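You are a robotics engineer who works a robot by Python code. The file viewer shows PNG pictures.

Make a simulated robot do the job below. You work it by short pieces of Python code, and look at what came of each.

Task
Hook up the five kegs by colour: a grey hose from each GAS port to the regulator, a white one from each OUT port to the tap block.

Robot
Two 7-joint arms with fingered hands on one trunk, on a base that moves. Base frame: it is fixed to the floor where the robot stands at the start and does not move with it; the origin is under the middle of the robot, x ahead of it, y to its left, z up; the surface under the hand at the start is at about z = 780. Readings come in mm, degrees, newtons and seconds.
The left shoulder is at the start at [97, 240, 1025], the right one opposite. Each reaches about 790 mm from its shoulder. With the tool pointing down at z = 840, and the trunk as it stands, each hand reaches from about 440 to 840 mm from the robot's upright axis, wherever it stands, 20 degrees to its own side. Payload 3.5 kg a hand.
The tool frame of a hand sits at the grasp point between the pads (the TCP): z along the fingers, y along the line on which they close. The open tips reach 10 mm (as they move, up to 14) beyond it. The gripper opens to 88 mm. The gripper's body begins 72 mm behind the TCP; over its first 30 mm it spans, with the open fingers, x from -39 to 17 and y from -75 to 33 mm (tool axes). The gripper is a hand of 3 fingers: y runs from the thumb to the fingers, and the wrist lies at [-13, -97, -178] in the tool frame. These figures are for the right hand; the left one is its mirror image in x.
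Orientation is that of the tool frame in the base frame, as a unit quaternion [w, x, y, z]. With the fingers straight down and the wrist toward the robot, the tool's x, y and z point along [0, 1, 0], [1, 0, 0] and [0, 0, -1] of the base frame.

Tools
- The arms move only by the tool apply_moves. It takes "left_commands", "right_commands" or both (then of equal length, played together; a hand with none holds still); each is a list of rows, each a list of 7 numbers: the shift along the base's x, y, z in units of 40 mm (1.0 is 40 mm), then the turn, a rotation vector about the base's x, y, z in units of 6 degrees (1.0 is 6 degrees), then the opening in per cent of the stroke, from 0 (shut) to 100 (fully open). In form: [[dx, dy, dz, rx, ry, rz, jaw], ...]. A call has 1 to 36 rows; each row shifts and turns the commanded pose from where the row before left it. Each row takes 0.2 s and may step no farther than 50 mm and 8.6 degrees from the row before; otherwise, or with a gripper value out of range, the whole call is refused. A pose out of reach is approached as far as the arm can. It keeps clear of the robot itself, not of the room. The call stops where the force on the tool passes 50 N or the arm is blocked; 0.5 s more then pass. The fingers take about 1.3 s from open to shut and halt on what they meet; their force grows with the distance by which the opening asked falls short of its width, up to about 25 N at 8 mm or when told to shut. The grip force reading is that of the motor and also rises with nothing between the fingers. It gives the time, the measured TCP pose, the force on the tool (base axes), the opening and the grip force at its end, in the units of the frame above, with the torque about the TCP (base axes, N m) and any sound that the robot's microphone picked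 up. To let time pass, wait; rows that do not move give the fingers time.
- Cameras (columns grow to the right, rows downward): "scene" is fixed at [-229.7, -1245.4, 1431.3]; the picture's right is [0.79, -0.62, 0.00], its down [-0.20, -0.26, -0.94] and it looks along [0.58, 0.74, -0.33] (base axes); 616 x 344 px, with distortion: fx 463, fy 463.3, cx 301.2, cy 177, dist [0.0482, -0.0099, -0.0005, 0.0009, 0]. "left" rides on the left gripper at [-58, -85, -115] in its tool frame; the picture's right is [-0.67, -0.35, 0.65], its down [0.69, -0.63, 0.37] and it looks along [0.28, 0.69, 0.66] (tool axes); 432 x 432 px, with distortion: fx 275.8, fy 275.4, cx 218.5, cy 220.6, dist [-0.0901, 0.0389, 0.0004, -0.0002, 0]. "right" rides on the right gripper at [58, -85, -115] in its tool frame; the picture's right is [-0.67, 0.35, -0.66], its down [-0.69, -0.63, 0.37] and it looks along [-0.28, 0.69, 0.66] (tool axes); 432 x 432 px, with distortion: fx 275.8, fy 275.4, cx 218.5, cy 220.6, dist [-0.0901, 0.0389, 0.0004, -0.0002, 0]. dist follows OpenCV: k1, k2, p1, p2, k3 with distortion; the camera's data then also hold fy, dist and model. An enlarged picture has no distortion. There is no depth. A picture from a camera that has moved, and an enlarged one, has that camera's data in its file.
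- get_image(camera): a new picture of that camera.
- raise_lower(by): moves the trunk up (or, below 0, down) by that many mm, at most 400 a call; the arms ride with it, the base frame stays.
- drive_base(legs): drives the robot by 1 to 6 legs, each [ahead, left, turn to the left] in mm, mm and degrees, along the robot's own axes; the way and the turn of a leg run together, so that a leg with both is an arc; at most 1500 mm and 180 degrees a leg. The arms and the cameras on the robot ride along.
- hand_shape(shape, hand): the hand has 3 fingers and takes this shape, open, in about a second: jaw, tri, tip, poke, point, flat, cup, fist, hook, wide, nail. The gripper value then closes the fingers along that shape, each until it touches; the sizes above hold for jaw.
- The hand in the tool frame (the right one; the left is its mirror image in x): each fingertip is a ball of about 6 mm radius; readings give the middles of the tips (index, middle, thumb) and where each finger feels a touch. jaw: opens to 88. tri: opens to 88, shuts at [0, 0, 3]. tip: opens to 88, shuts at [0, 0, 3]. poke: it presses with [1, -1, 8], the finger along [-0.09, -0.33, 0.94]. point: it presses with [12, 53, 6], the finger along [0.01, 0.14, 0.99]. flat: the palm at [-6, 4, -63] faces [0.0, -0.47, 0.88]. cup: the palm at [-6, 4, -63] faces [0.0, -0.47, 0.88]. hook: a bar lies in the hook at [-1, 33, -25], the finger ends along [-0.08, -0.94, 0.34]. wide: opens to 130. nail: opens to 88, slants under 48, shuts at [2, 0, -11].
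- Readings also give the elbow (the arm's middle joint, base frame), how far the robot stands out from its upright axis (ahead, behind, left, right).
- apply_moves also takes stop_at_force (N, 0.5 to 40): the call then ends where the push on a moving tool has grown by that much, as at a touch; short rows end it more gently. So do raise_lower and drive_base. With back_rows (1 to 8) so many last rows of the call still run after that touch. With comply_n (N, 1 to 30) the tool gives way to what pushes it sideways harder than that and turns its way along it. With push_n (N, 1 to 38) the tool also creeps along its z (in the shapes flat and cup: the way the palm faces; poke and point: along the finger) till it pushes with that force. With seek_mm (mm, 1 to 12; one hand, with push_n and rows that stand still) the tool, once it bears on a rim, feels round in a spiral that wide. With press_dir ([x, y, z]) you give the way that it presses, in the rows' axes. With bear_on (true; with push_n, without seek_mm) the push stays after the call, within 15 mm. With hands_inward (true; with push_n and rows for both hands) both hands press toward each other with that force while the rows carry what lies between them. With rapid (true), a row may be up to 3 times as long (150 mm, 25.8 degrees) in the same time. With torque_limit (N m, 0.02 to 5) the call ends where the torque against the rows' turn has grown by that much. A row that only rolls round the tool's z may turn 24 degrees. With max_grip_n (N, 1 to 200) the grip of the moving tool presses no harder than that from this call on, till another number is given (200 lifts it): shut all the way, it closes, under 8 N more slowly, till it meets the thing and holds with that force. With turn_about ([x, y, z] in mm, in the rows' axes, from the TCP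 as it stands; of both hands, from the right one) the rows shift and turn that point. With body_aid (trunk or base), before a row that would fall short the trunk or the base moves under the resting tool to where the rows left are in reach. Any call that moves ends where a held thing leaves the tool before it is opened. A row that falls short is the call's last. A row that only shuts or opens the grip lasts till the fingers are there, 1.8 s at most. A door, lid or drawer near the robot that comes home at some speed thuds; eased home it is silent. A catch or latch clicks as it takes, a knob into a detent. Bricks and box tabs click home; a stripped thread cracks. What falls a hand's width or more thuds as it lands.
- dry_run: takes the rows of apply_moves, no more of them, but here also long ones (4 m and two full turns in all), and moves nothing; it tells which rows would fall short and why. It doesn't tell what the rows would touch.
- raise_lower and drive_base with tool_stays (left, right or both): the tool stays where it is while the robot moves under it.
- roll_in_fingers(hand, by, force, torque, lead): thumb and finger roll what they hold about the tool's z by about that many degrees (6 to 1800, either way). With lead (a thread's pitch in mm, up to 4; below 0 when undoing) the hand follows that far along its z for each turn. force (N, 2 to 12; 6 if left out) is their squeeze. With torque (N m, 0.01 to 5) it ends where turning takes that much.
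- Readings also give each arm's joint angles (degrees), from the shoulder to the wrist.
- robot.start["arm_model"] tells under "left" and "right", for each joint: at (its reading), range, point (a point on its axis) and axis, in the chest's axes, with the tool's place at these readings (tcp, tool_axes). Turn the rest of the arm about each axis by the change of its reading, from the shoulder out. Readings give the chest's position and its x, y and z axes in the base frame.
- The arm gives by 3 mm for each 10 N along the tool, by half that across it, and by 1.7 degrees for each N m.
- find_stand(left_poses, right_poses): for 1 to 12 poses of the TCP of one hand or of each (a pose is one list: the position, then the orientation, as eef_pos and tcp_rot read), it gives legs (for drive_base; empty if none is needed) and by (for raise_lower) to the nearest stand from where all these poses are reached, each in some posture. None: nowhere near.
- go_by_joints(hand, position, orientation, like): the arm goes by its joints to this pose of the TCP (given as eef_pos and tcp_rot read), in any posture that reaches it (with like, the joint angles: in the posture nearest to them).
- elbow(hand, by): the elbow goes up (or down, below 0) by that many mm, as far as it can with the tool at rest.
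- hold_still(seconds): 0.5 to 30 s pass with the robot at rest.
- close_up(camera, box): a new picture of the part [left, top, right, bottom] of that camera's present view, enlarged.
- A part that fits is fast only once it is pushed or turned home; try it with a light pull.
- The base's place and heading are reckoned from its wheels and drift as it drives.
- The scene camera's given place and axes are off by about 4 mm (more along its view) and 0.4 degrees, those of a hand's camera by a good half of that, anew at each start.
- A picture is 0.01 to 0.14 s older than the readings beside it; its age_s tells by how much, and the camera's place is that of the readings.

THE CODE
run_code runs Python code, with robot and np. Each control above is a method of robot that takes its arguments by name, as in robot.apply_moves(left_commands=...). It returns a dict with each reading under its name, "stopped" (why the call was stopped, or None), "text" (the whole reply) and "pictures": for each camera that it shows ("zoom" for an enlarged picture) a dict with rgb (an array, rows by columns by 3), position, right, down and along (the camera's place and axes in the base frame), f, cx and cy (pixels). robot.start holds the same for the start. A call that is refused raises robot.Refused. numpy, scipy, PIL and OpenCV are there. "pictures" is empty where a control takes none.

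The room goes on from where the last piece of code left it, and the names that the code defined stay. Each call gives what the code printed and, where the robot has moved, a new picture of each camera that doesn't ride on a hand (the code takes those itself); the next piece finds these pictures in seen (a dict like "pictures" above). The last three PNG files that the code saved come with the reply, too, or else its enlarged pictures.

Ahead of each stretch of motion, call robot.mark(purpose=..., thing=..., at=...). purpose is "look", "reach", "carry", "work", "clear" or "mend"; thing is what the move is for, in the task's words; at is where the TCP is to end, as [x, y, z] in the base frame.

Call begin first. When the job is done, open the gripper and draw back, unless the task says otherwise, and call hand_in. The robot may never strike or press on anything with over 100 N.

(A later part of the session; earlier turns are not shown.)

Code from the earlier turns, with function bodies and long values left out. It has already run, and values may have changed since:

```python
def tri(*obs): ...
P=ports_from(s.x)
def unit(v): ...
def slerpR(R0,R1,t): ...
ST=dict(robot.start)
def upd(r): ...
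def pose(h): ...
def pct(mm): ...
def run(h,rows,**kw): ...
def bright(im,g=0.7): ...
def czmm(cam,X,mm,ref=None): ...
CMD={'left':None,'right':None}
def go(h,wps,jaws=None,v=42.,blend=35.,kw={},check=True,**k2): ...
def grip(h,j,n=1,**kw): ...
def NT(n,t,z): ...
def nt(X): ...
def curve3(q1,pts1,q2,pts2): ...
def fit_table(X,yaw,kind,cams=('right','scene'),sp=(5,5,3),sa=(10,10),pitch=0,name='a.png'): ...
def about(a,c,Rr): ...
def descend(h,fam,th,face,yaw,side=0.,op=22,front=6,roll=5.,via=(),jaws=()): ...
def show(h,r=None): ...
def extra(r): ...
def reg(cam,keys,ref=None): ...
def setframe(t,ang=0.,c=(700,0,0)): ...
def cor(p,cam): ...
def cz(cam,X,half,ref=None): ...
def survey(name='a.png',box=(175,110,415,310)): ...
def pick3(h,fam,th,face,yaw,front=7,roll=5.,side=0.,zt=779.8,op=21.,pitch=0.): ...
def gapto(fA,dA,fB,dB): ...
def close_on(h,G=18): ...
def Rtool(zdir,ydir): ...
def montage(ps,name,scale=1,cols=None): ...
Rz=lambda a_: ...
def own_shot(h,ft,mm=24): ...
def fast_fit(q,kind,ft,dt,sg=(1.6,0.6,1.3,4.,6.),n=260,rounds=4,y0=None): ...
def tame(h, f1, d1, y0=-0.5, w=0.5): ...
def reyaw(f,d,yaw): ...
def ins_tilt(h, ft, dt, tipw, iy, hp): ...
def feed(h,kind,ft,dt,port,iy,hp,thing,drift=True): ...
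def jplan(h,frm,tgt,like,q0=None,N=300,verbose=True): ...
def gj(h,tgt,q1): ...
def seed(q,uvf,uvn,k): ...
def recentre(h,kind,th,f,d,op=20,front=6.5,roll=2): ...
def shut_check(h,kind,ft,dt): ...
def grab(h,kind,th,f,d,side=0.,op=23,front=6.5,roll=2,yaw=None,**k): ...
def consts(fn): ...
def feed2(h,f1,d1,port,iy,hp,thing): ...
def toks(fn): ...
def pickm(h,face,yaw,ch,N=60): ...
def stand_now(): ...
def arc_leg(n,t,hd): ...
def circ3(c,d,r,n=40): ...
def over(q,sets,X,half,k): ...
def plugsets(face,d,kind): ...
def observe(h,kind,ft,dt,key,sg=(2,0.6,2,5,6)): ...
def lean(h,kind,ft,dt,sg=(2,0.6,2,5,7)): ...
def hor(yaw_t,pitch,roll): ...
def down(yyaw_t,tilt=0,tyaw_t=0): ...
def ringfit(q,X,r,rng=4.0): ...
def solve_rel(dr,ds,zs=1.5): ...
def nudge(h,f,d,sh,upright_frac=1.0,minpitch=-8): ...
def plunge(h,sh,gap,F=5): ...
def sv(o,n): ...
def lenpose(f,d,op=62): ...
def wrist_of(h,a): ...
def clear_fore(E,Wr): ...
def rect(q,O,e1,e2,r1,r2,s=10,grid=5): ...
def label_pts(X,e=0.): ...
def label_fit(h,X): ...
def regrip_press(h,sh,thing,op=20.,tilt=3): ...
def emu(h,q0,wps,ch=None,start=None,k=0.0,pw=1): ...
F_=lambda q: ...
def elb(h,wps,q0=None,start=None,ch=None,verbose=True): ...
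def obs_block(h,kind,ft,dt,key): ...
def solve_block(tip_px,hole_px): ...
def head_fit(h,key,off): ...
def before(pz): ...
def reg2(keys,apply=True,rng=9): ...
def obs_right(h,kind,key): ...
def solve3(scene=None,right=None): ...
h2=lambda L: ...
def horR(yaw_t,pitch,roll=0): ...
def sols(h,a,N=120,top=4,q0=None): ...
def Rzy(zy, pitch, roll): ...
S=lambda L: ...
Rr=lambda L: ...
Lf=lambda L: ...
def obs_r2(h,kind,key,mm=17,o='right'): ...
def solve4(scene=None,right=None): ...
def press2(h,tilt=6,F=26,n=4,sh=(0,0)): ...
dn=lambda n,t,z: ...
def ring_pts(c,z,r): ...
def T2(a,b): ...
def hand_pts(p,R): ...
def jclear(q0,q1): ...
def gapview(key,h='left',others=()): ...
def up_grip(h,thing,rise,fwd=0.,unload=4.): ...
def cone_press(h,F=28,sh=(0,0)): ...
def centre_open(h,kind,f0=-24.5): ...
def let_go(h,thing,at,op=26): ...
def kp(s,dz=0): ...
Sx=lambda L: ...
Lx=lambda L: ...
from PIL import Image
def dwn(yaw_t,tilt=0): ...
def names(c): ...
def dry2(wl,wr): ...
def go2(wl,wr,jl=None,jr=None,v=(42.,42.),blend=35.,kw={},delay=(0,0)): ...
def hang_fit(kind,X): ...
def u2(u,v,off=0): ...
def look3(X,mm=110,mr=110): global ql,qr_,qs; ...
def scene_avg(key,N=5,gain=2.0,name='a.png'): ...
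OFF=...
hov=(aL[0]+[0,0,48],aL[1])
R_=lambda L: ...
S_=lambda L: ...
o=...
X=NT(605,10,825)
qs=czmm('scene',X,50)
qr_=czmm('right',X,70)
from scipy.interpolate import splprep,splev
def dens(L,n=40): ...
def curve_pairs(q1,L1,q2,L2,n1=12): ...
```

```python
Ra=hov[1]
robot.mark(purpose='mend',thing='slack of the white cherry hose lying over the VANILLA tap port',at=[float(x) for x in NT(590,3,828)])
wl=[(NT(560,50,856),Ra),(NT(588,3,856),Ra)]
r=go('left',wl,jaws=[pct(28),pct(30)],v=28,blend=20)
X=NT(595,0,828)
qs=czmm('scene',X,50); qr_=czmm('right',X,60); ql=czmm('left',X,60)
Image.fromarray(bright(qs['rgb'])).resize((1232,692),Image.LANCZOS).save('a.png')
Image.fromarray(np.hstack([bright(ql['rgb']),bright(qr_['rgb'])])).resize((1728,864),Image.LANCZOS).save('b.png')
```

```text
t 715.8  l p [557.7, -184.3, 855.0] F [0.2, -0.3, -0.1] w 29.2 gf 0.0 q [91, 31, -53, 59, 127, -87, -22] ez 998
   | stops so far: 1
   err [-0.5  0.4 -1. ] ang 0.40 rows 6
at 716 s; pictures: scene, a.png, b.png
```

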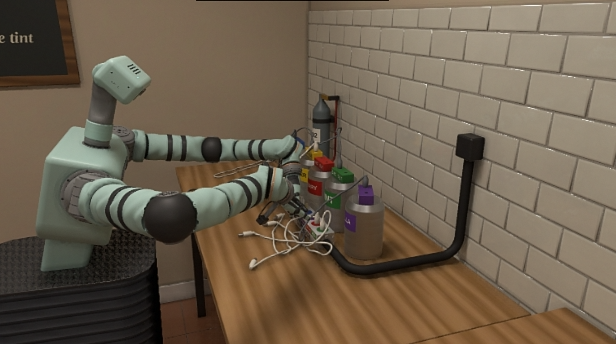

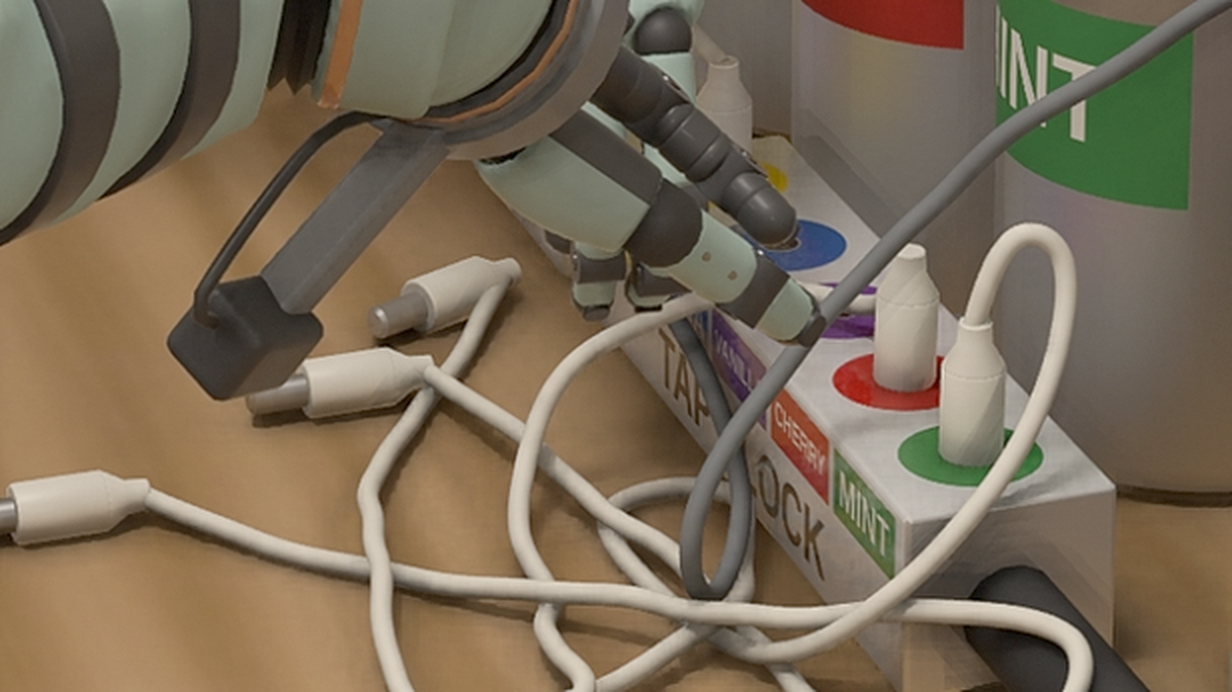

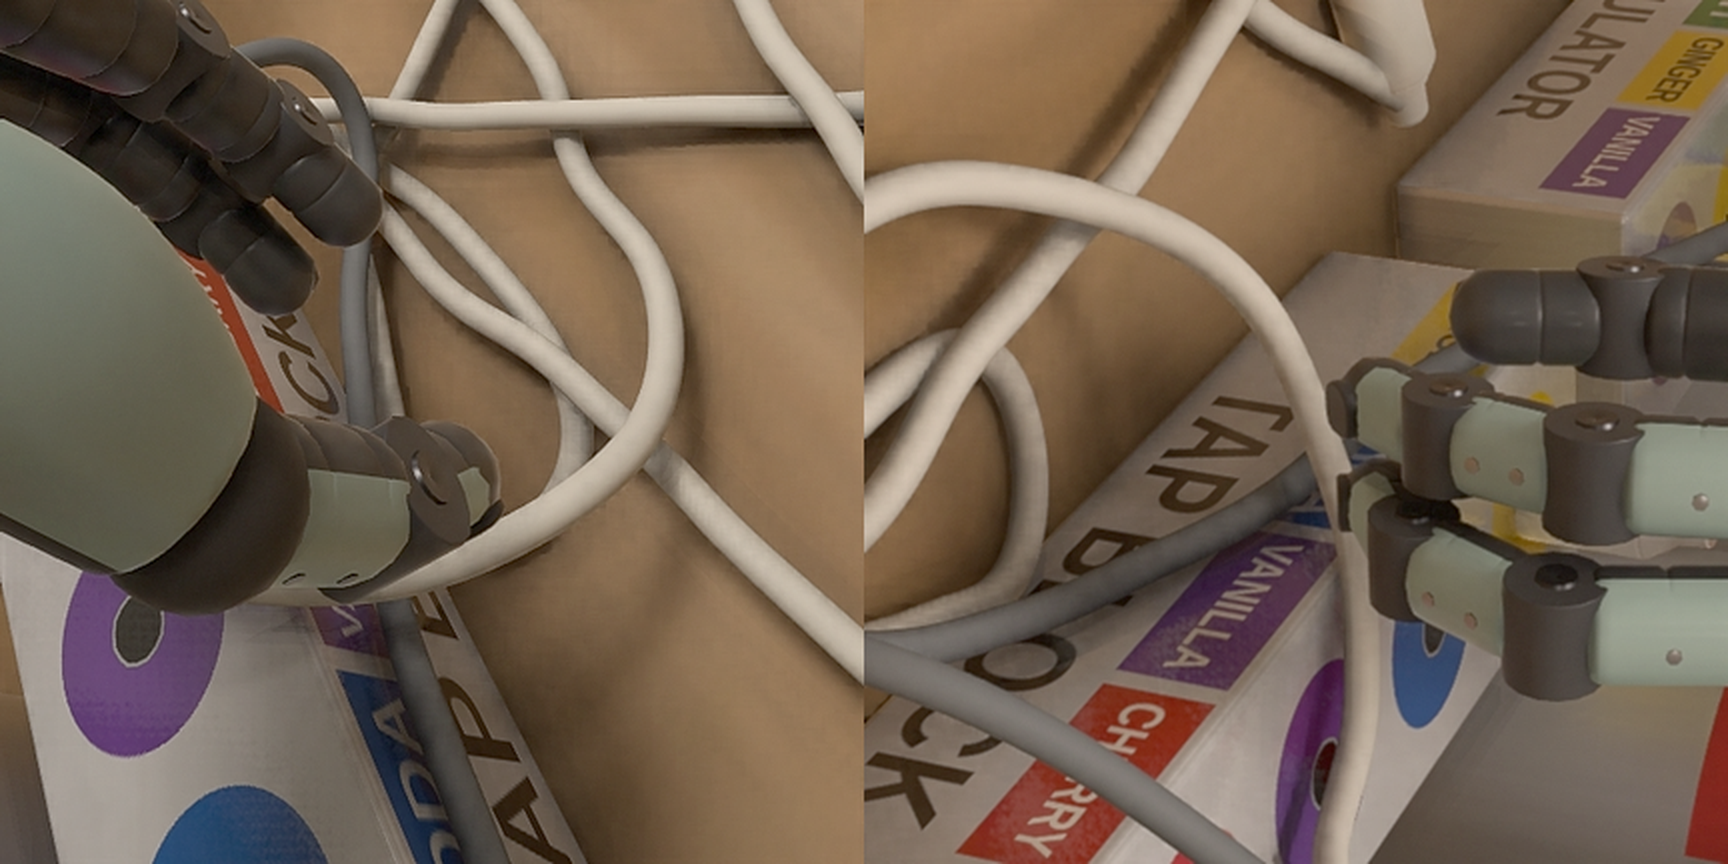

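```python
La=S_([(600,200),(645,255),(666,340),(650,420),(600,478),(530,522),(450,565),(380,592)])
curve_pairs(ql,La,qr_,R_([(866,215),(920,188),(1000,180),(1090,198),(1170,228),(1240,280),(1290,360),(1325,450),(1352,550),(1362,650),(1352,760),(1330,850)]),n1=10)
print()
curve_pairs(ql,La,qs,S_([(705,303),(660,317),(610,338),(565,372),(538,420),(522,470),(517,525),(532,570)]),n1=10)
print()
q1=czmm('scene',NT(650,-20,845),25); q2=czmm('right',NT(650,-20,845),35)
Image.fromarray(bright(q1['rgb'])).resize((1232,692),Image.LANCZOS).save('a.png')
Image.fromarray(bright(q2['rgb'])).resize((864,864),Image.LANCZOS).save('b.png')
```

```text
[(558, -19, 813)]
[(560, -27, 783), (559, -15, 801)]
[(565, -19, 777), (563, -7, 798)]
[(568, 3, 800)]
[(575, 11, 806)]
[(583, 15, 812)]
[(591, 17, 817)]
[(599, 16, 821)]
[(607, 16, 823)]
[(615, 14, 826)]

[(558, -26, 804)]
[(560, -20, 794), (561, -28, 781)]
[(563, -9, 794), (565, -19, 776)]
[(569, 2, 798)]
[(575, 11, 805)]
[(583, 15, 812)]
[(590, 17, 818)]
[(598, 17, 822)]
[(606, 16, 825)]
[(615, 15, 827)]
at 716 s; pictures: a.png, b.png
```

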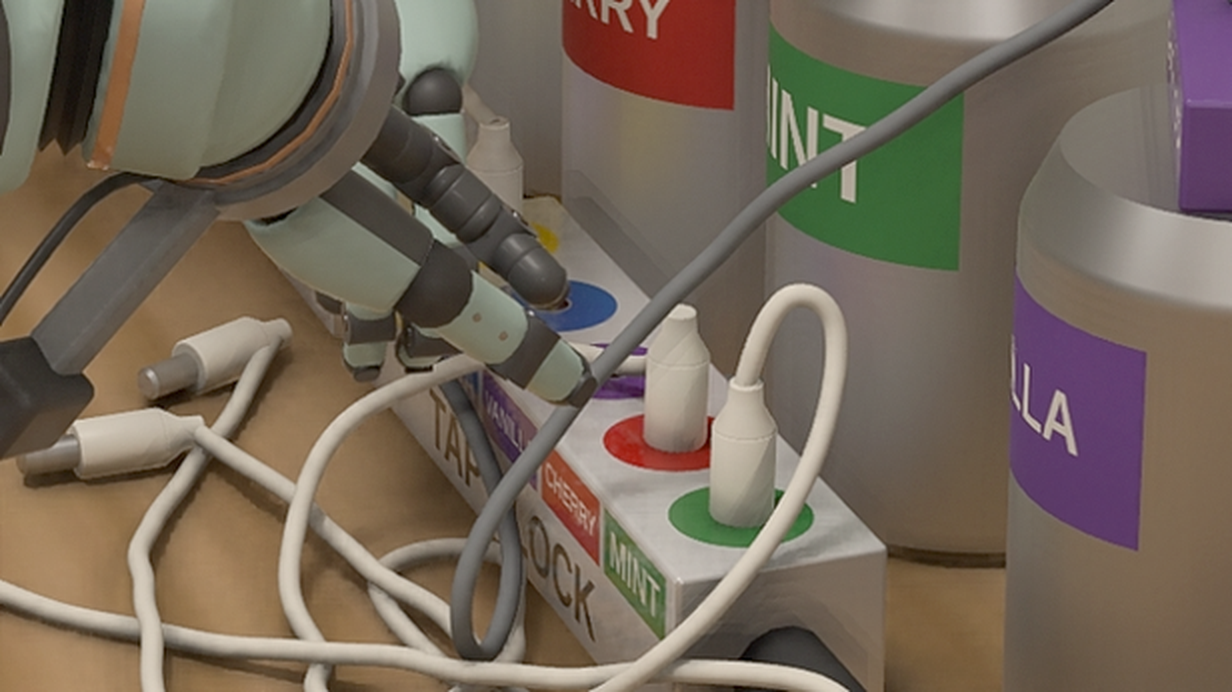

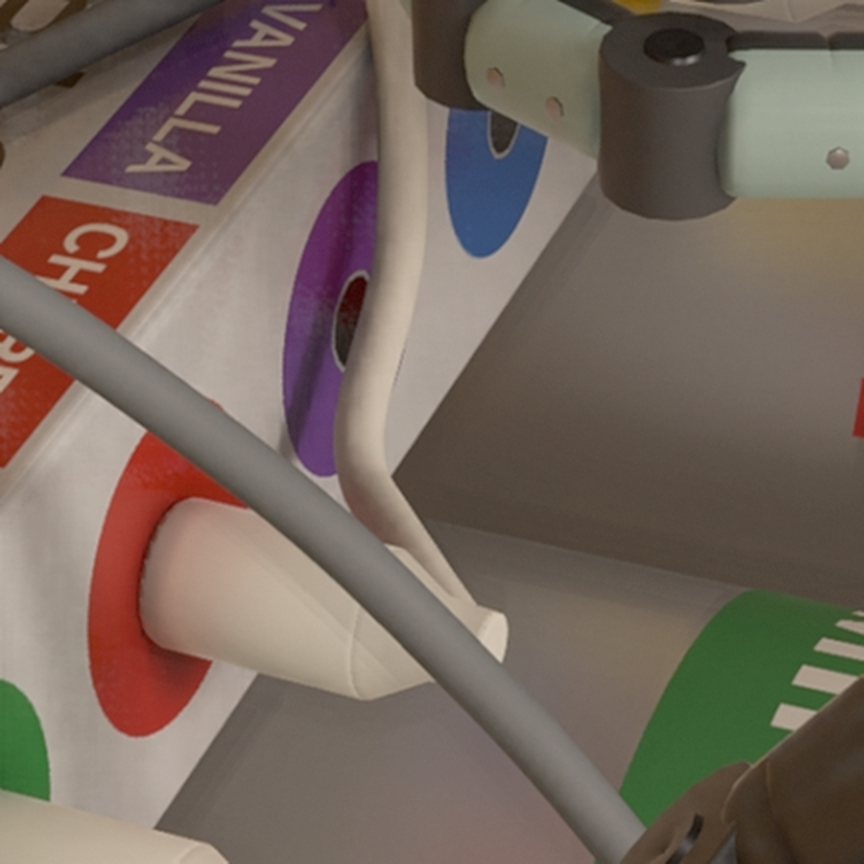

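```python
Rp=hor(0,68,0); Hh=NT(593,17,818.3); tgt=Hh-Rp@np.array([1.5,-0.5,1.0])
wl=[(tgt-Rp[:,2]*20,Rp),(tgt,Rp)]
print(elb('left',wl+[(NT(557,-28,814),Rp)],verbose=False))
r=go('left',wl,jaws=[pct(22),pct(16)],v=14,blend=12)
X=Hh
qs=czmm('scene',X,50); qr_=czmm('right',X,40); ql=czmm('left',X,35)
pL,RL_=pose('left')
Image.fromarray(bright(qs['rgb'])).resize((1232,692),Image.LANCZOS).save('a.png')
Image.fromarray(np.hstack([bright(ql['rgb']),bright(qr_['rgb'])])).resize((1728,864),Image.LANCZOS).save('b.png')
print((RL_.T@(Hh-pL)).round(1))
```

```text
160.99079017959934
t 719.4  l p [564.4, -174.5, 816.1] F [0.0, -0.4, -0.4] w 14.3 gf 0.0 q [81, 41, -57, 87, 92, -63, -18] ez 966
   | stops so far: 1
   err [-1.2 -1.6 -2.6] ang 0.31 rows 13
[ 3.1 -2.4 -1.2]
at 719 s; pictures: scene, a.png, b.png
```

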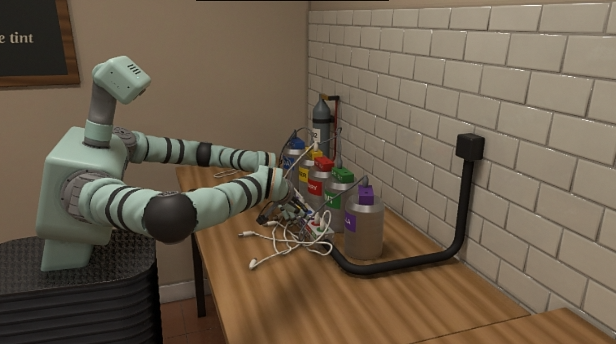

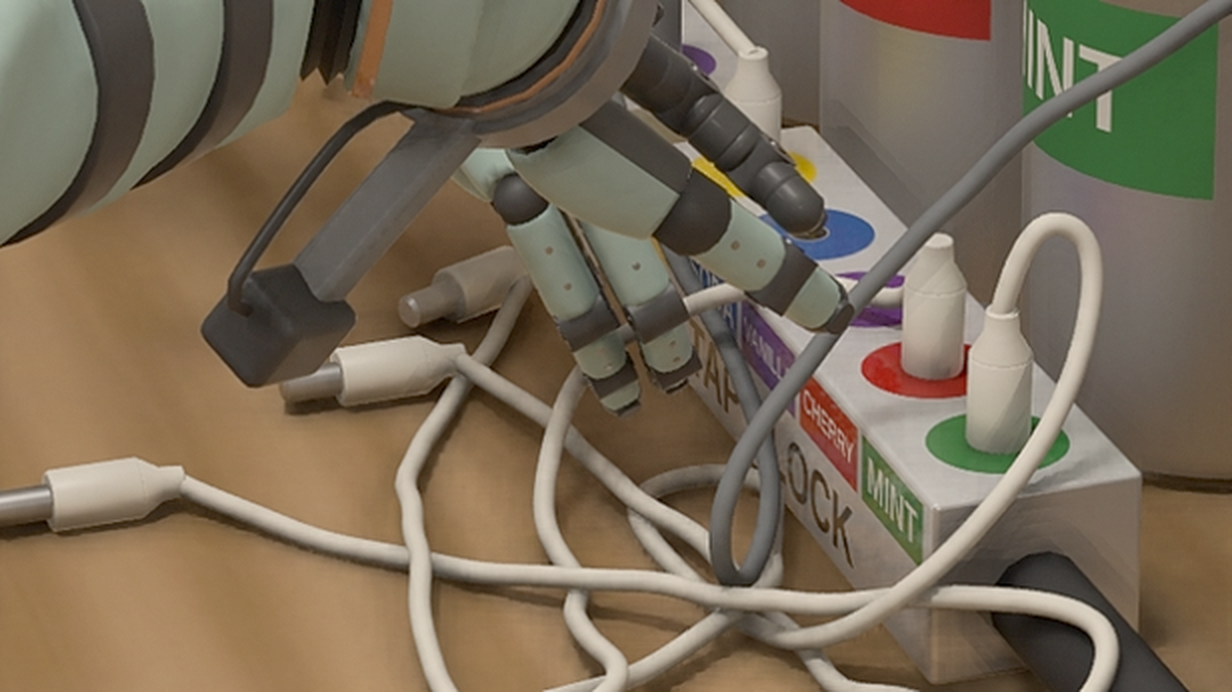

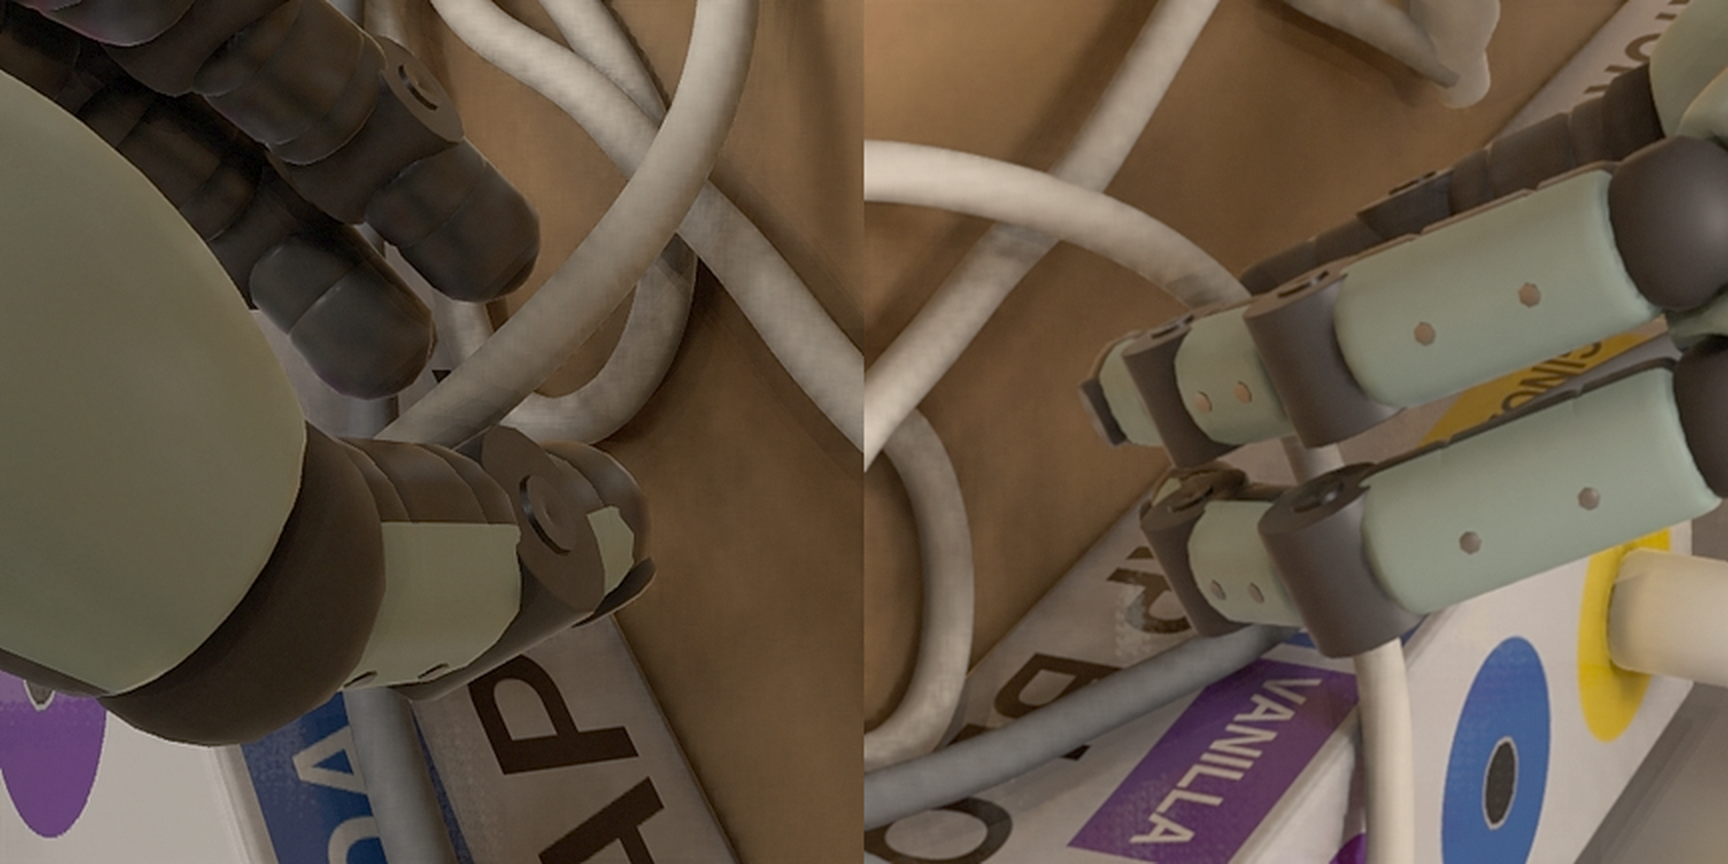

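```python
b_=-RL_[:,2]*2.0/40
r=run('left',[[b_[0],b_[1],b_[2],0,0,0,pct(9)]],max_grip_n=10); r=grip('left',0,max_grip_n=10); CMD['left']=None
print(ST['left_fingertips'])
robot.mark(purpose='mend',thing='slack of the white cherry hose lying over the VANILLA tap port',at=[float(x) for x in NT(558,-30,813)])
if ST['left_grip_force']>3:
    r=go('left',[(NT(580,-10,819),Rp),(NT(558,-30,813),Rp)],v=10,blend=15,kw=dict(stop_at_force=3))
look3(NT(580,-20,815),90,90)
```

```text
t 720.1  l p [563.9, -174.7, 819.2] F [0.0, -0.8, -0.2] w 10.5 gf 4.9 q [81, 41, -57, 87, 92, -63, -17] ez 970
   | stops so far: 1
t 721.1  l p [563.9, -174.7, 819.2] F [0.6, -0.8, 0.6] w 0.0 gf 7.3 q [81, 41, -57, 87, 92, -63, -17] ez 970
   | stops so far: 1
[[-6.0, 4.4, 4.0], [9.7, 3.9, 5.2], [-0.2, -10.2, 4.5]]
t 723.8  l p [519.1, -205.9, 813.0] F [1.2, 0.1, 1.1] w 0.0 gf 10.3 q [82, 36, -60, 91, 83, -63, -6] ez 963
   | stops so far: 1
   err [-0.2  0.5  0. ] ang 0.36 rows 8
at 724 s; pictures: scene, a.png, b.png
```

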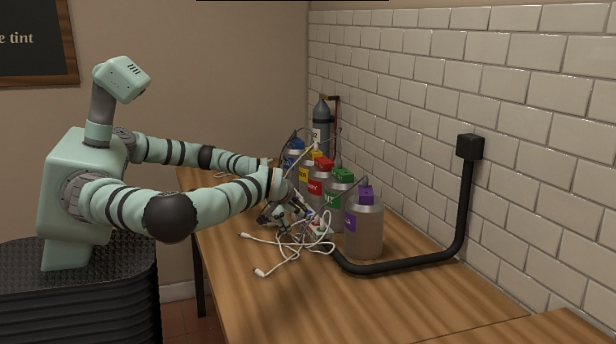

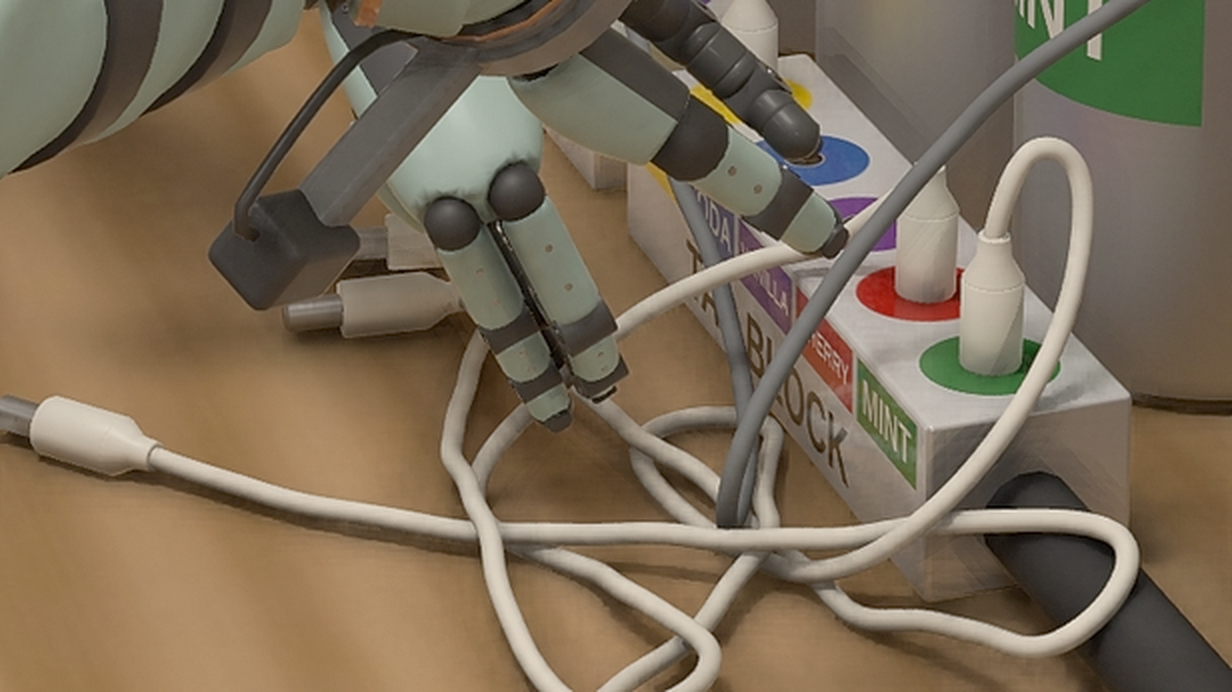

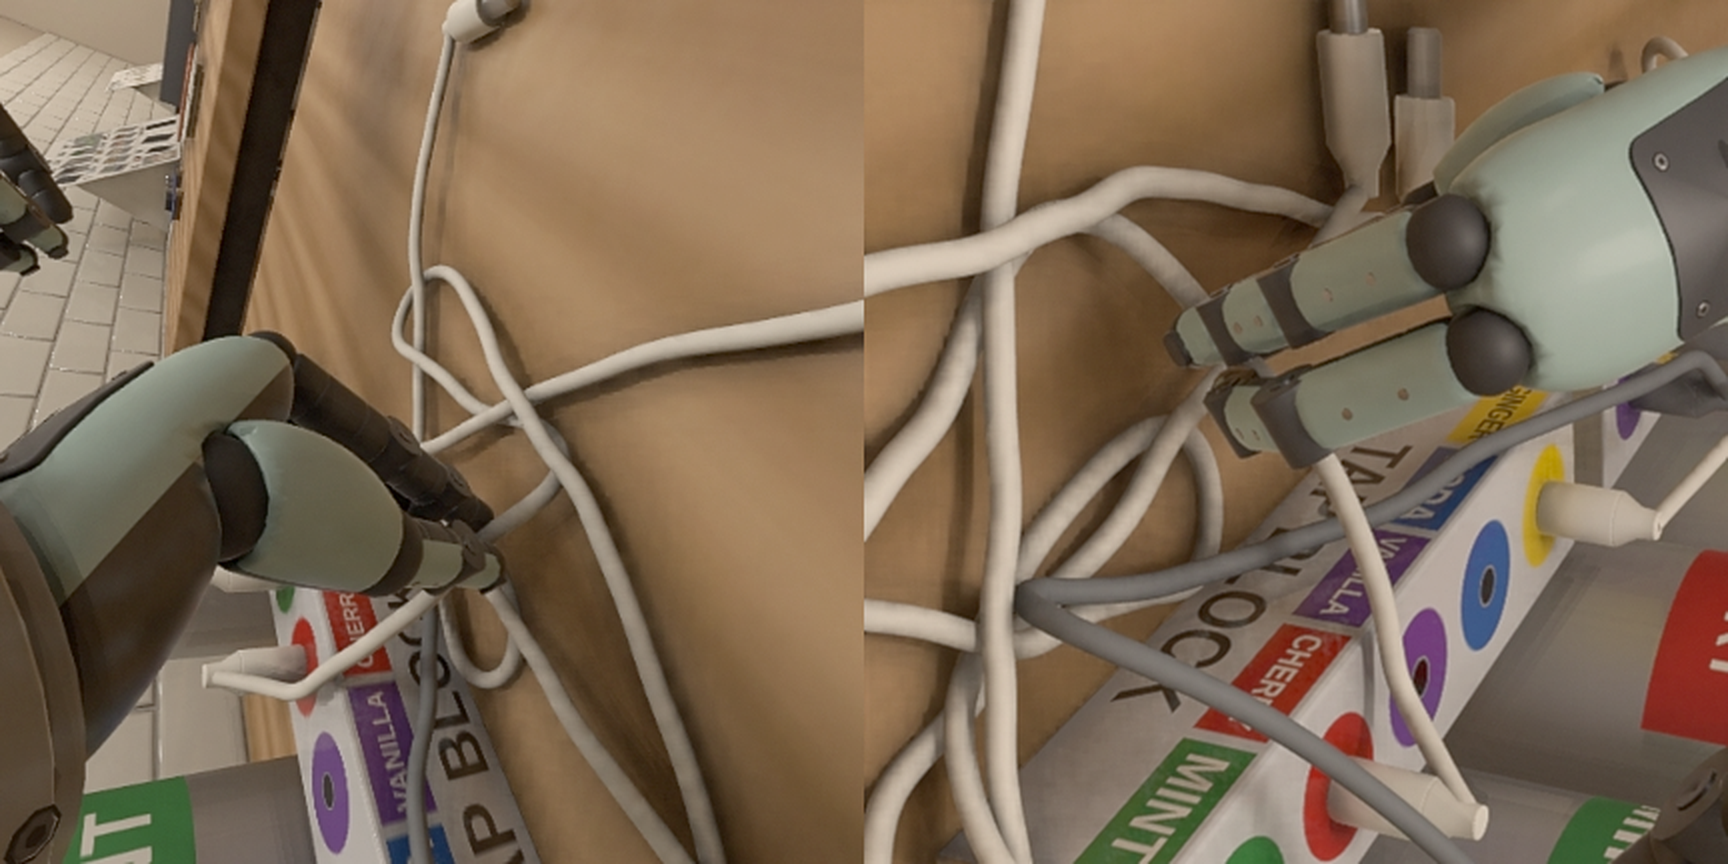

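```python
robot.mark(purpose='reach',thing='white plug for the VANILLA tap port',at=[float(x) for x in NT(540,78,791)])
r=run('left',[[0,0,0,0,0,0,pct(8)],[0,0,0.05,0,0,0,pct(18)]]); CMD['left']=None
hov=(NT(540,78,838),Ra)
wl=[(NT(550,-28,845),slerpR(Rp,Ra,0.2)),(NT(542,30,850),slerpR(Rp,Ra,0.7)),hov]
r=go('left',wl,jaws=[pct(22),pct(23),pct(23)],v=28,blend=20)
look3(NT(570,30,815),100,100)
```

```text
t 725.7  l p [518.4, -205.8, 815.0] F [0.2, 0.1, -0.3] w 18.4 gf 0.1 q [82, 36, -60, 91, 83, -64, -6] ez 963
   | stops so far: 1
t 727.6  l p [538.7, -98.7, 839.7] F [0.5, -0.3, -0.1] w 23.1 gf 0.1 q [81, 48, -53, 84, 128, -82, -18] ez 990
   | stops so far: 1
   err [ 2.  -0.4  1.7] ang 0.53 rows 8
at 728 s; pictures: scene, a.png, b.png
```

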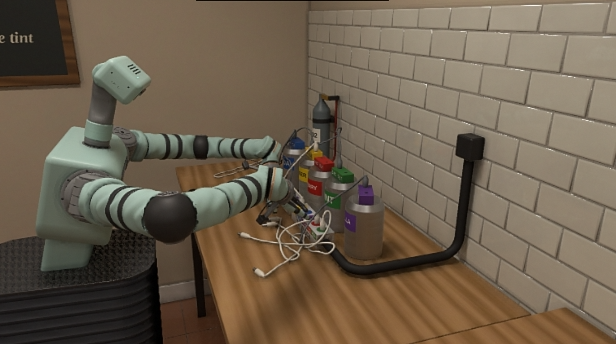

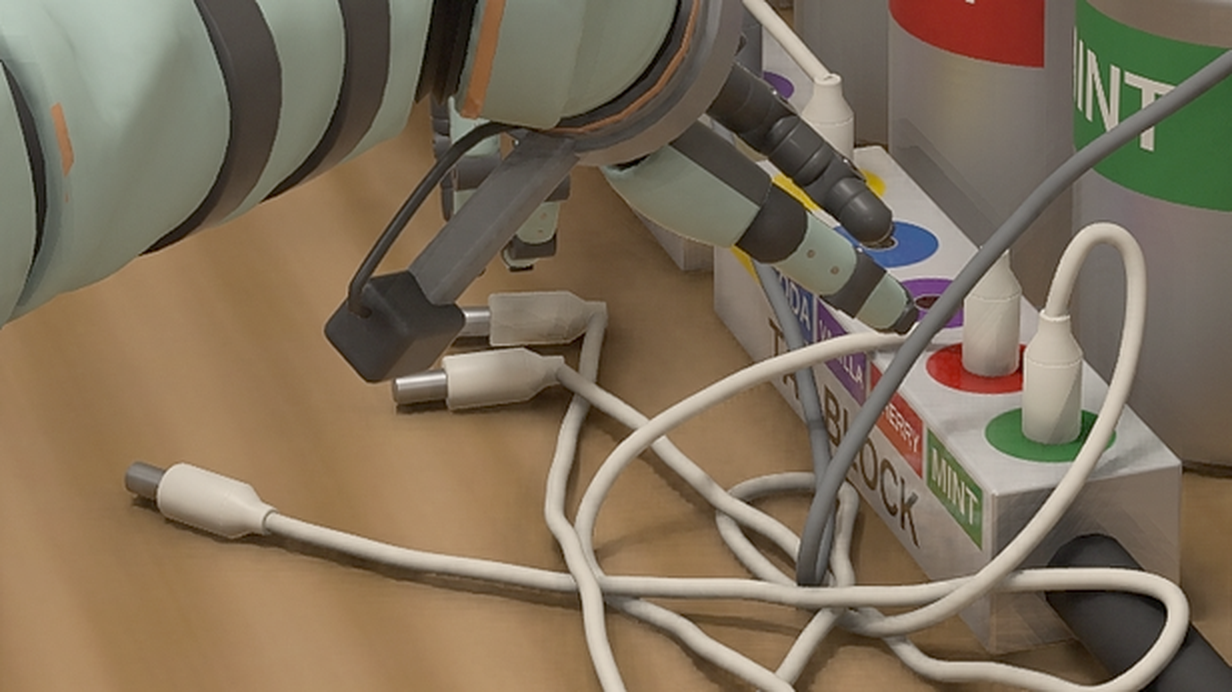

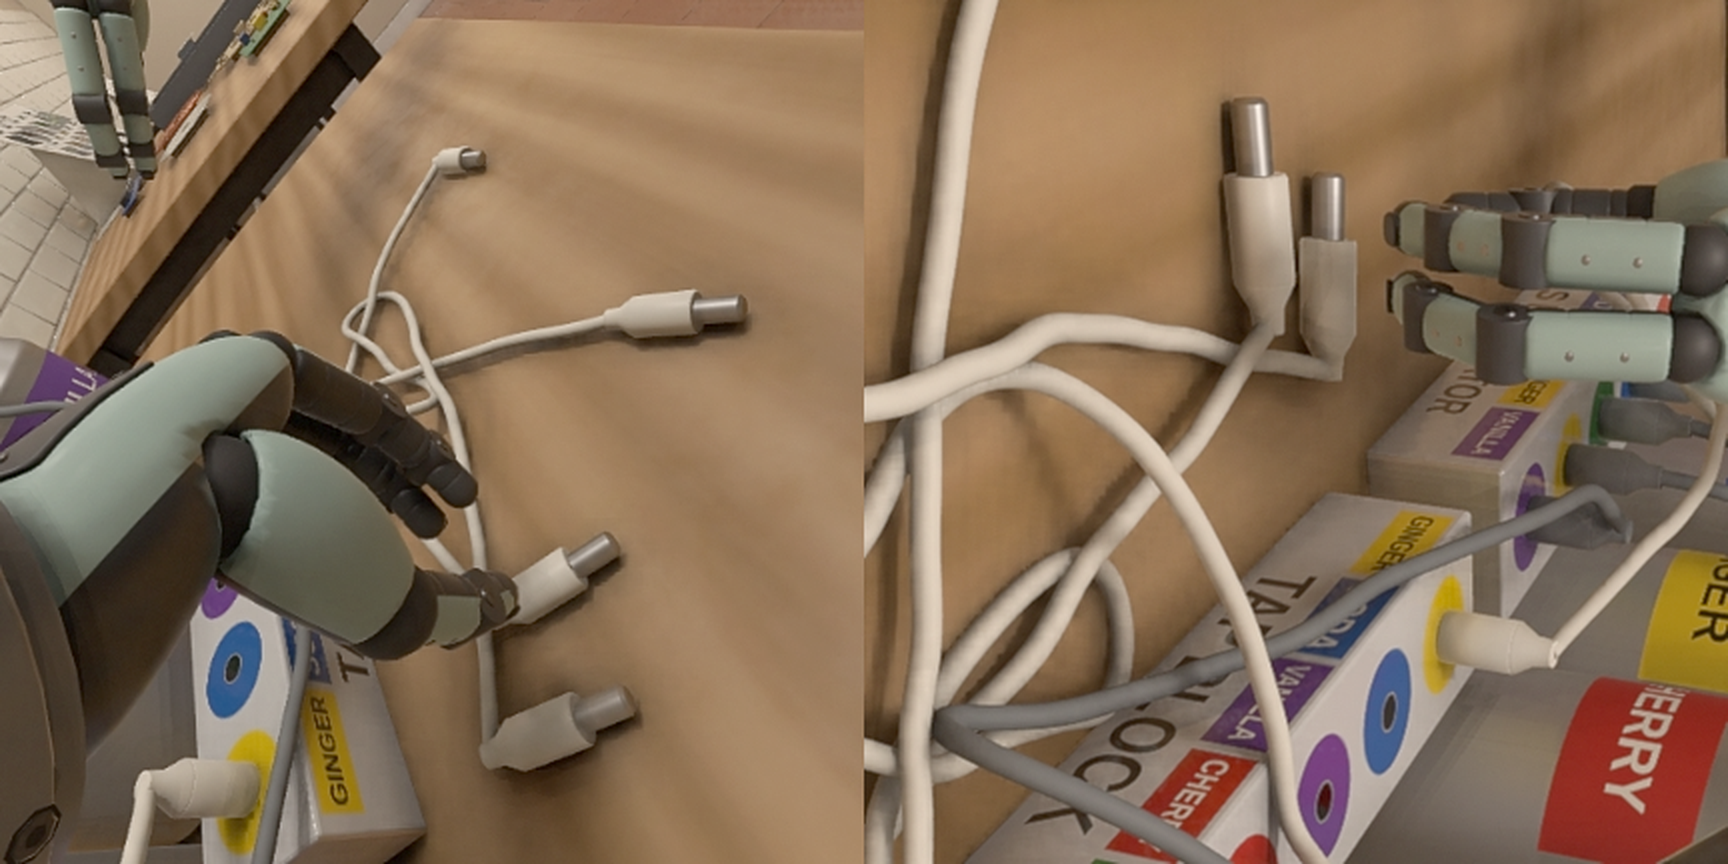

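```python
fb,db,ims2=fit_table(NT(548,125,787.8),165-18.6,'W',cams=('left','right','scene'),name=None,sp=(8,8,3),sa=(14,8))
f_,d_,ims=fit_table(NT(530,81,787.8),175-18.6,'W',cams=('left','scene'),name=None)
f_b,d_b,ims3=fit_table(NT(530,81,787.8),175-18.6,'W',cams=('left','right'),name=None)
montage([np.array(i) for i in ims+ims3],'a.png',1); montage([np.array(i) for i in ims2],'b.png',1)
```

```text
plug [562.  -66.2 788.1] nt [553.8 116.5 788.1] yaw 148.3 pitch 0.2 sc 0.37
plug [526.1 -95.8 787.9] nt [529.2  77.1 787.9] yaw 153.8 pitch -1.9 sc 0.49
plug [524.6 -95.8 786.3] nt [527.7  76.5 786.3] yaw 153.7 pitch -1.9 sc 0.45
at 728 s; pictures: a.png, b.png
```

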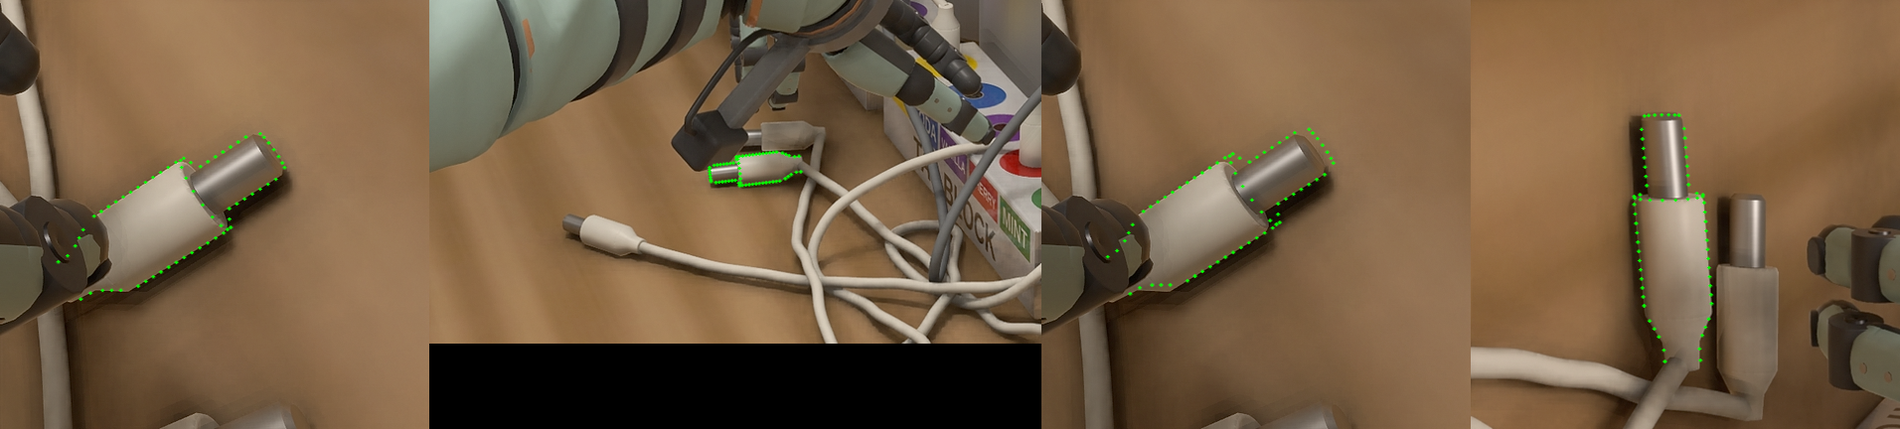

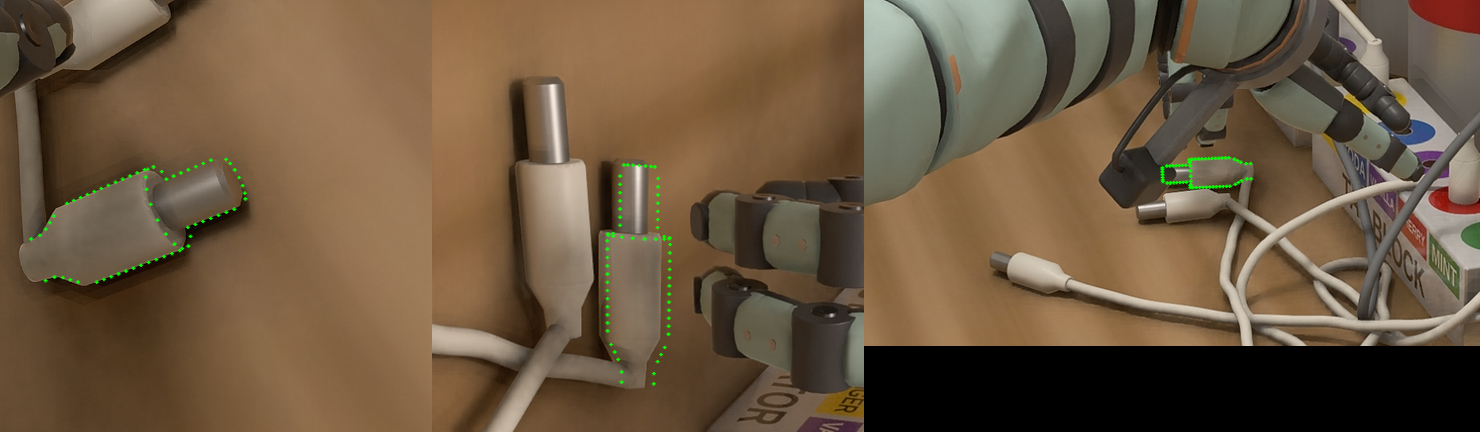

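```python
print(toks(descend))
o=grab('left','W',3,f_,d_,op=22,front=7,roll=2)
print(o)
```

```text
pick3 + NULL h, fam th, face yaw, op side, front roll ('op', 'side', 'front', 'roll') CALL_KW UNPACK_SEQUENCE a, ft dt settle + NULL h CALL go + NULL h list + NULL via CALL up + NULL a 1.5 CALL BUILD_LIST + via TO_BOOL to L1 22 to L2 40 list + NULL jaws CALL pct + NULL op CALL BUILD_LIST + 15 ('v', 'jaws', 'blend') CALL_KW r r 'stopped' BINARY_SUBSCR TO_BOOL to L3 ST h '_force' + BINARY_SUBSCR 2 BINARY_SUBSCR 8 bool(>) to L4 print + NULL 'check!' CALL None pose + NULL h CALL UNPACK_SEQUENCE p R a 0 BINARY_SUBSCR p - e -1.0 e 2 STORE_SUBSCR e None 2 COPY COPY COPY BINARY_SLICE 0.7 *= SWAP SWAP SWAP STORE_SLICE run + NULL h BUILD_LIST e 40 / tolist + NULL|self CALL LIST_EXTEND 0 LIST_APPEND 0 LIST_APPEND 0 LIST_APPEND pct + NULL op CALL LIST_APPEND 0 0 0 0 0 0 pct + NULL op CALL BUILD_LIST BUILD_LIST 3.5 BUILD_LIST (0, 0, -1) LIST_EXTEND ('push_n', 'press_dir') CALL_KW r None CMD h STORE_SUBSCR print + NULL '   above nominal %.1f' pose + NULL h CALL 0 BINARY_SUBSCR 2 BINARY_SUBSCR a 0 BINARY_SUBSCR 2 BINARY_SUBSCR - % 'xy' pose + NULL h CALL 0 BINARY_SUBSCR a 0 BINARY_SUBSCR - None 2 BINARY_SLICE CALL ft, dt pose + NULL h CALL 0 BINARY_SUBSCR 2 BINARY_SUBSCR a 0 BINARY_SUBSCR 2 BINARY_SUBSCR - BUILD_TUPLE RETURN_VALUE
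t 728.9  l p [535.2, -100.2, 790.4] F [0.0, -0.5, 0.8] w 23.0 gf 0.0 q [77, 44, -53, 79, 127, -83, -28] ez 958
   | stops so far: 1
   err [-1.6  1.5 -1.9] ang 0.22 rows 4
t 729.4  l p [536.0, -100.2, 790.0] F [0.9, 0.6, 5.9] w 23.6 gf 0.1 q [77, 44, -53, 78, 127, -83, -28] ez 956
   | left_touch: [-, -, [-3.0, -20.6, 9.5]]
   | stops so far: 1
   above nominal -0.8 xy [-0.8  1.5]
t 730.5  l p [536.4, -100.2, 790.1] F [1.2, -0.2, 1.6] w 10.9 gf 6.1 q [77, 44, -53, 78, 127, -83, -28] ez 956
   | left_touch: [[-4.8, 5.4, 2.8], [9.2, 5.0, 2.6], [-1.2, -11.6, 4.5]]
   | stops so far: 1
inhand [-9.3  1.4  5.6] yaw -2.1 pitch 4.6 z0 4.9 y0 1.8 sc 0.212 [0.67]
GRIP DOUBTFUL
(array([-9.9,  0.3,  4. ]), array([-1. , -0. ,  0.1]), np.False_)
at 731 s; pictures: scene, a.png
```

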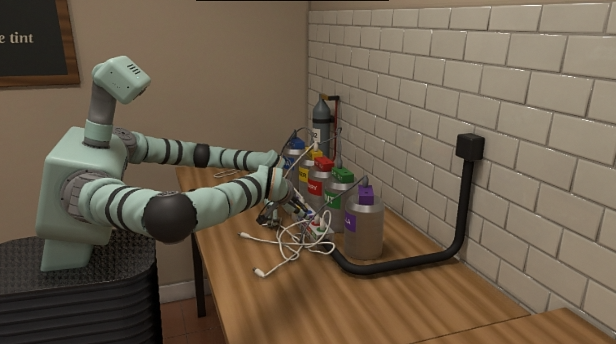

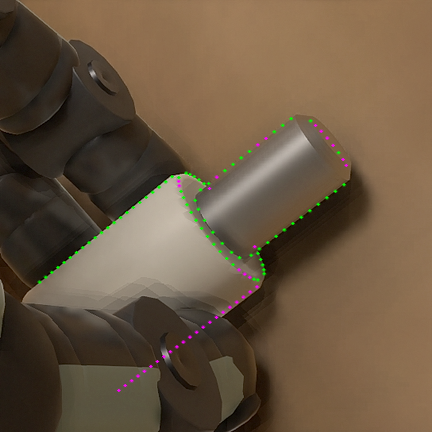

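```python
FT=np.array([-10.6,-0.8,2.6]); DT=unit(o[1])
r=grip('left',0,max_grip_n=14); CMD['left']=None
hovT,tau=ins_tilt('left',FT,DT,P['Tvanilla']+OFF+[0,0,9],-18,7.5); print(tau,nt(hovT[0]).round(1))
pL,RL_=pose('left')
mid=(hovT[0]+dn(-28,20,20),hovT[1])
car=[(NT(543,72,825),slerpR(RL_,hovT[1],0.08)),(NT(572,50,880),slerpR(RL_,hovT[1],0.6)),mid]
c_=elb('left',car+[hovT,(hovT[0]-[0,0,22],hovT[1])])
parkR=(NT(522,-205,945),horR(-3,45))
if c_>=75:
    robot.mark(purpose='carry',thing='white plug to the VANILLA port of the tap block',at=[float(x) for x in hovT[0]])
    r=go2(car,[parkR],v=(24,10),blend=25,delay=(0,4))
    look3(NT(600,0,840),100,100)
```

```text
t 731.2  l p [536.4, -100.6, 790.1] F [1.0, 0.3, 0.4] w 8.9 gf 14.4 q [77, 44, -53, 78, 127, -83, -28] ez 956
   | left_touch: [[-3.8, 5.6, 4.2], [9.2, 5.9, 2.9], [0.6, -9.9, 2.7]]
   | stops so far: 1
2.9192183026283294 [653.2  -6.3 865. ]
  end [ 57.  26. -44.  91.  -3. -33. -19.] elbow [318. 327. 842.] min clear 62 min ez 842 err 0.0 margin 32
  end [ 57.  26. -44.  91.  -3. -33. -19.] elbow [318. 327. 842.] min clear 62 min ez 842 err 0.0 margin 32
  end [ 57.  26. -44.  91.  -3. -33. -19.] elbow [318. 326. 842.] min clear 62 min ez 842 err 0.0 margin 32
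  end [ 58.  26. -44.  91.  -3. -33. -18.] elbow [319. 327. 843.] min clear 63 min ez 843 err 0.0 margin 32
at 731 s; pictures: scene
```

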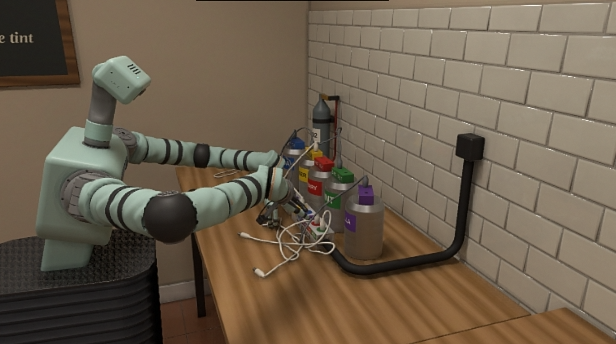

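```python
robot.mark(purpose='carry',thing='white plug to the VANILLA port of the tap block',at=[float(x) for x in hovT[0]])
r=go('left',[(pL+[0,0,14],RL_)],v=10)
r=robot.elbow(hand='left',by=50); upd(r); show('left'); CMD['left']=None
c_=elb('left',car+[hovT,(hovT[0]-[0,0,22],hovT[1])])
if c_>=75:
    r=go2(car,[parkR],v=(24,10),blend=25,delay=(0,4))
    look3(NT(600,0,840),100,100)
```

```text
t 732.3  l p [536.4, -102.2, 803.4] F [0.9, 0.6, 0.4] w 9.3 gf 14.2 q [78, 44, -53, 79, 128, -84, -26] ez 964
   | left_touch: [[-4.5, 6.5, 3.0], [9.8, 6.3, 3.0], [-1.0, -8.7, 2.3]]
   | stops so far: 1
   err [ 0.  -1.6 -0.7] ang 0.26 rows 2
t 733.3  l p [536.7, -102.5, 803.4] F [0.2, 0.1, 0.4] w 9.3 gf 13.5 q [89, 50, -72, 80, 138, -70, -36] ez 1015
  end [ 60.  29. -48.  91.  -6. -34. -10.] elbow [330. 335. 854.] min clear 74 min ez 854 err 0.0 margin 30
  end [ 64.  32. -54.  91.  -9. -36.  -0.] elbow [341. 343. 872.] min clear 92 min ez 872 err 0.0 margin 29
  end [ 65.  33. -55.  91.  -9. -36.   1.] elbow [343. 343. 875.] min clear 95 min ez 875 err 0.0 margin 29
  end [ 67.  34. -59.  91. -11. -37.   7.] elbow [350. 347. 887.] min clear 96 min ez 887 err 0.0 margin 29
at 733 s; pictures: scene
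```

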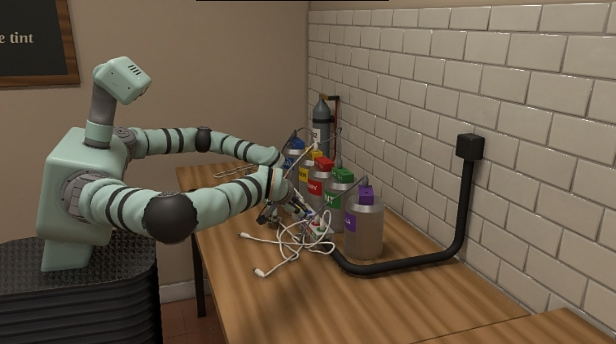

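```python
r=go2(car,[parkR],v=(24,10),blend=25,delay=(0,4))
look3(NT(600,0,840),100,100)
print(elb('left',[hovT,(hovT[0]-[0,0,22],hovT[1])]))
```

```text
t 738.0  l p [596.6, -186.7, 885.4] F [0.0, 0.4, -0.6] w 8.8 gf 13.5 q [68, 42, -59, 105, -2, -46, 7] ez 913
t 738.0  r p [428.4, -358.3, 945.6] F [-0.7, 0.4, 0.8] w 23.7 gf 0.0 q [88, 92, -69, 120, 107, -33, -49] ez 1108
   | left_touch: [[-5.9, 6.1, 3.3], [9.4, 6.2, 2.5], [-0.4, -8.2, 2.5]]
   | stops so far: 1
rows 22
  end [ 66.  33. -58.  90. -11. -36.   6.] elbow [345. 345. 885.] min clear 96 min ez 885 err 0.0 margin 43
  end [ 67.  34. -59.  90. -12. -37.   8.] elbow [347. 346. 889.] min clear 96 min ez 889 err 0.0 margin 43
  end [ 67.  34. -59.  90. -12. -37.   8.] elbow [348. 346. 891.] min clear 96 min ez 891 err 0.0 margin 43
  end [ 68.  34. -60.  90. -12. -37.   9.] elbow [349. 346. 891.] min clear 96 min ez 891 err 0.0 margin 43
95.75133840648732
at 738 s; pictures: scene, a.png, b.png
```

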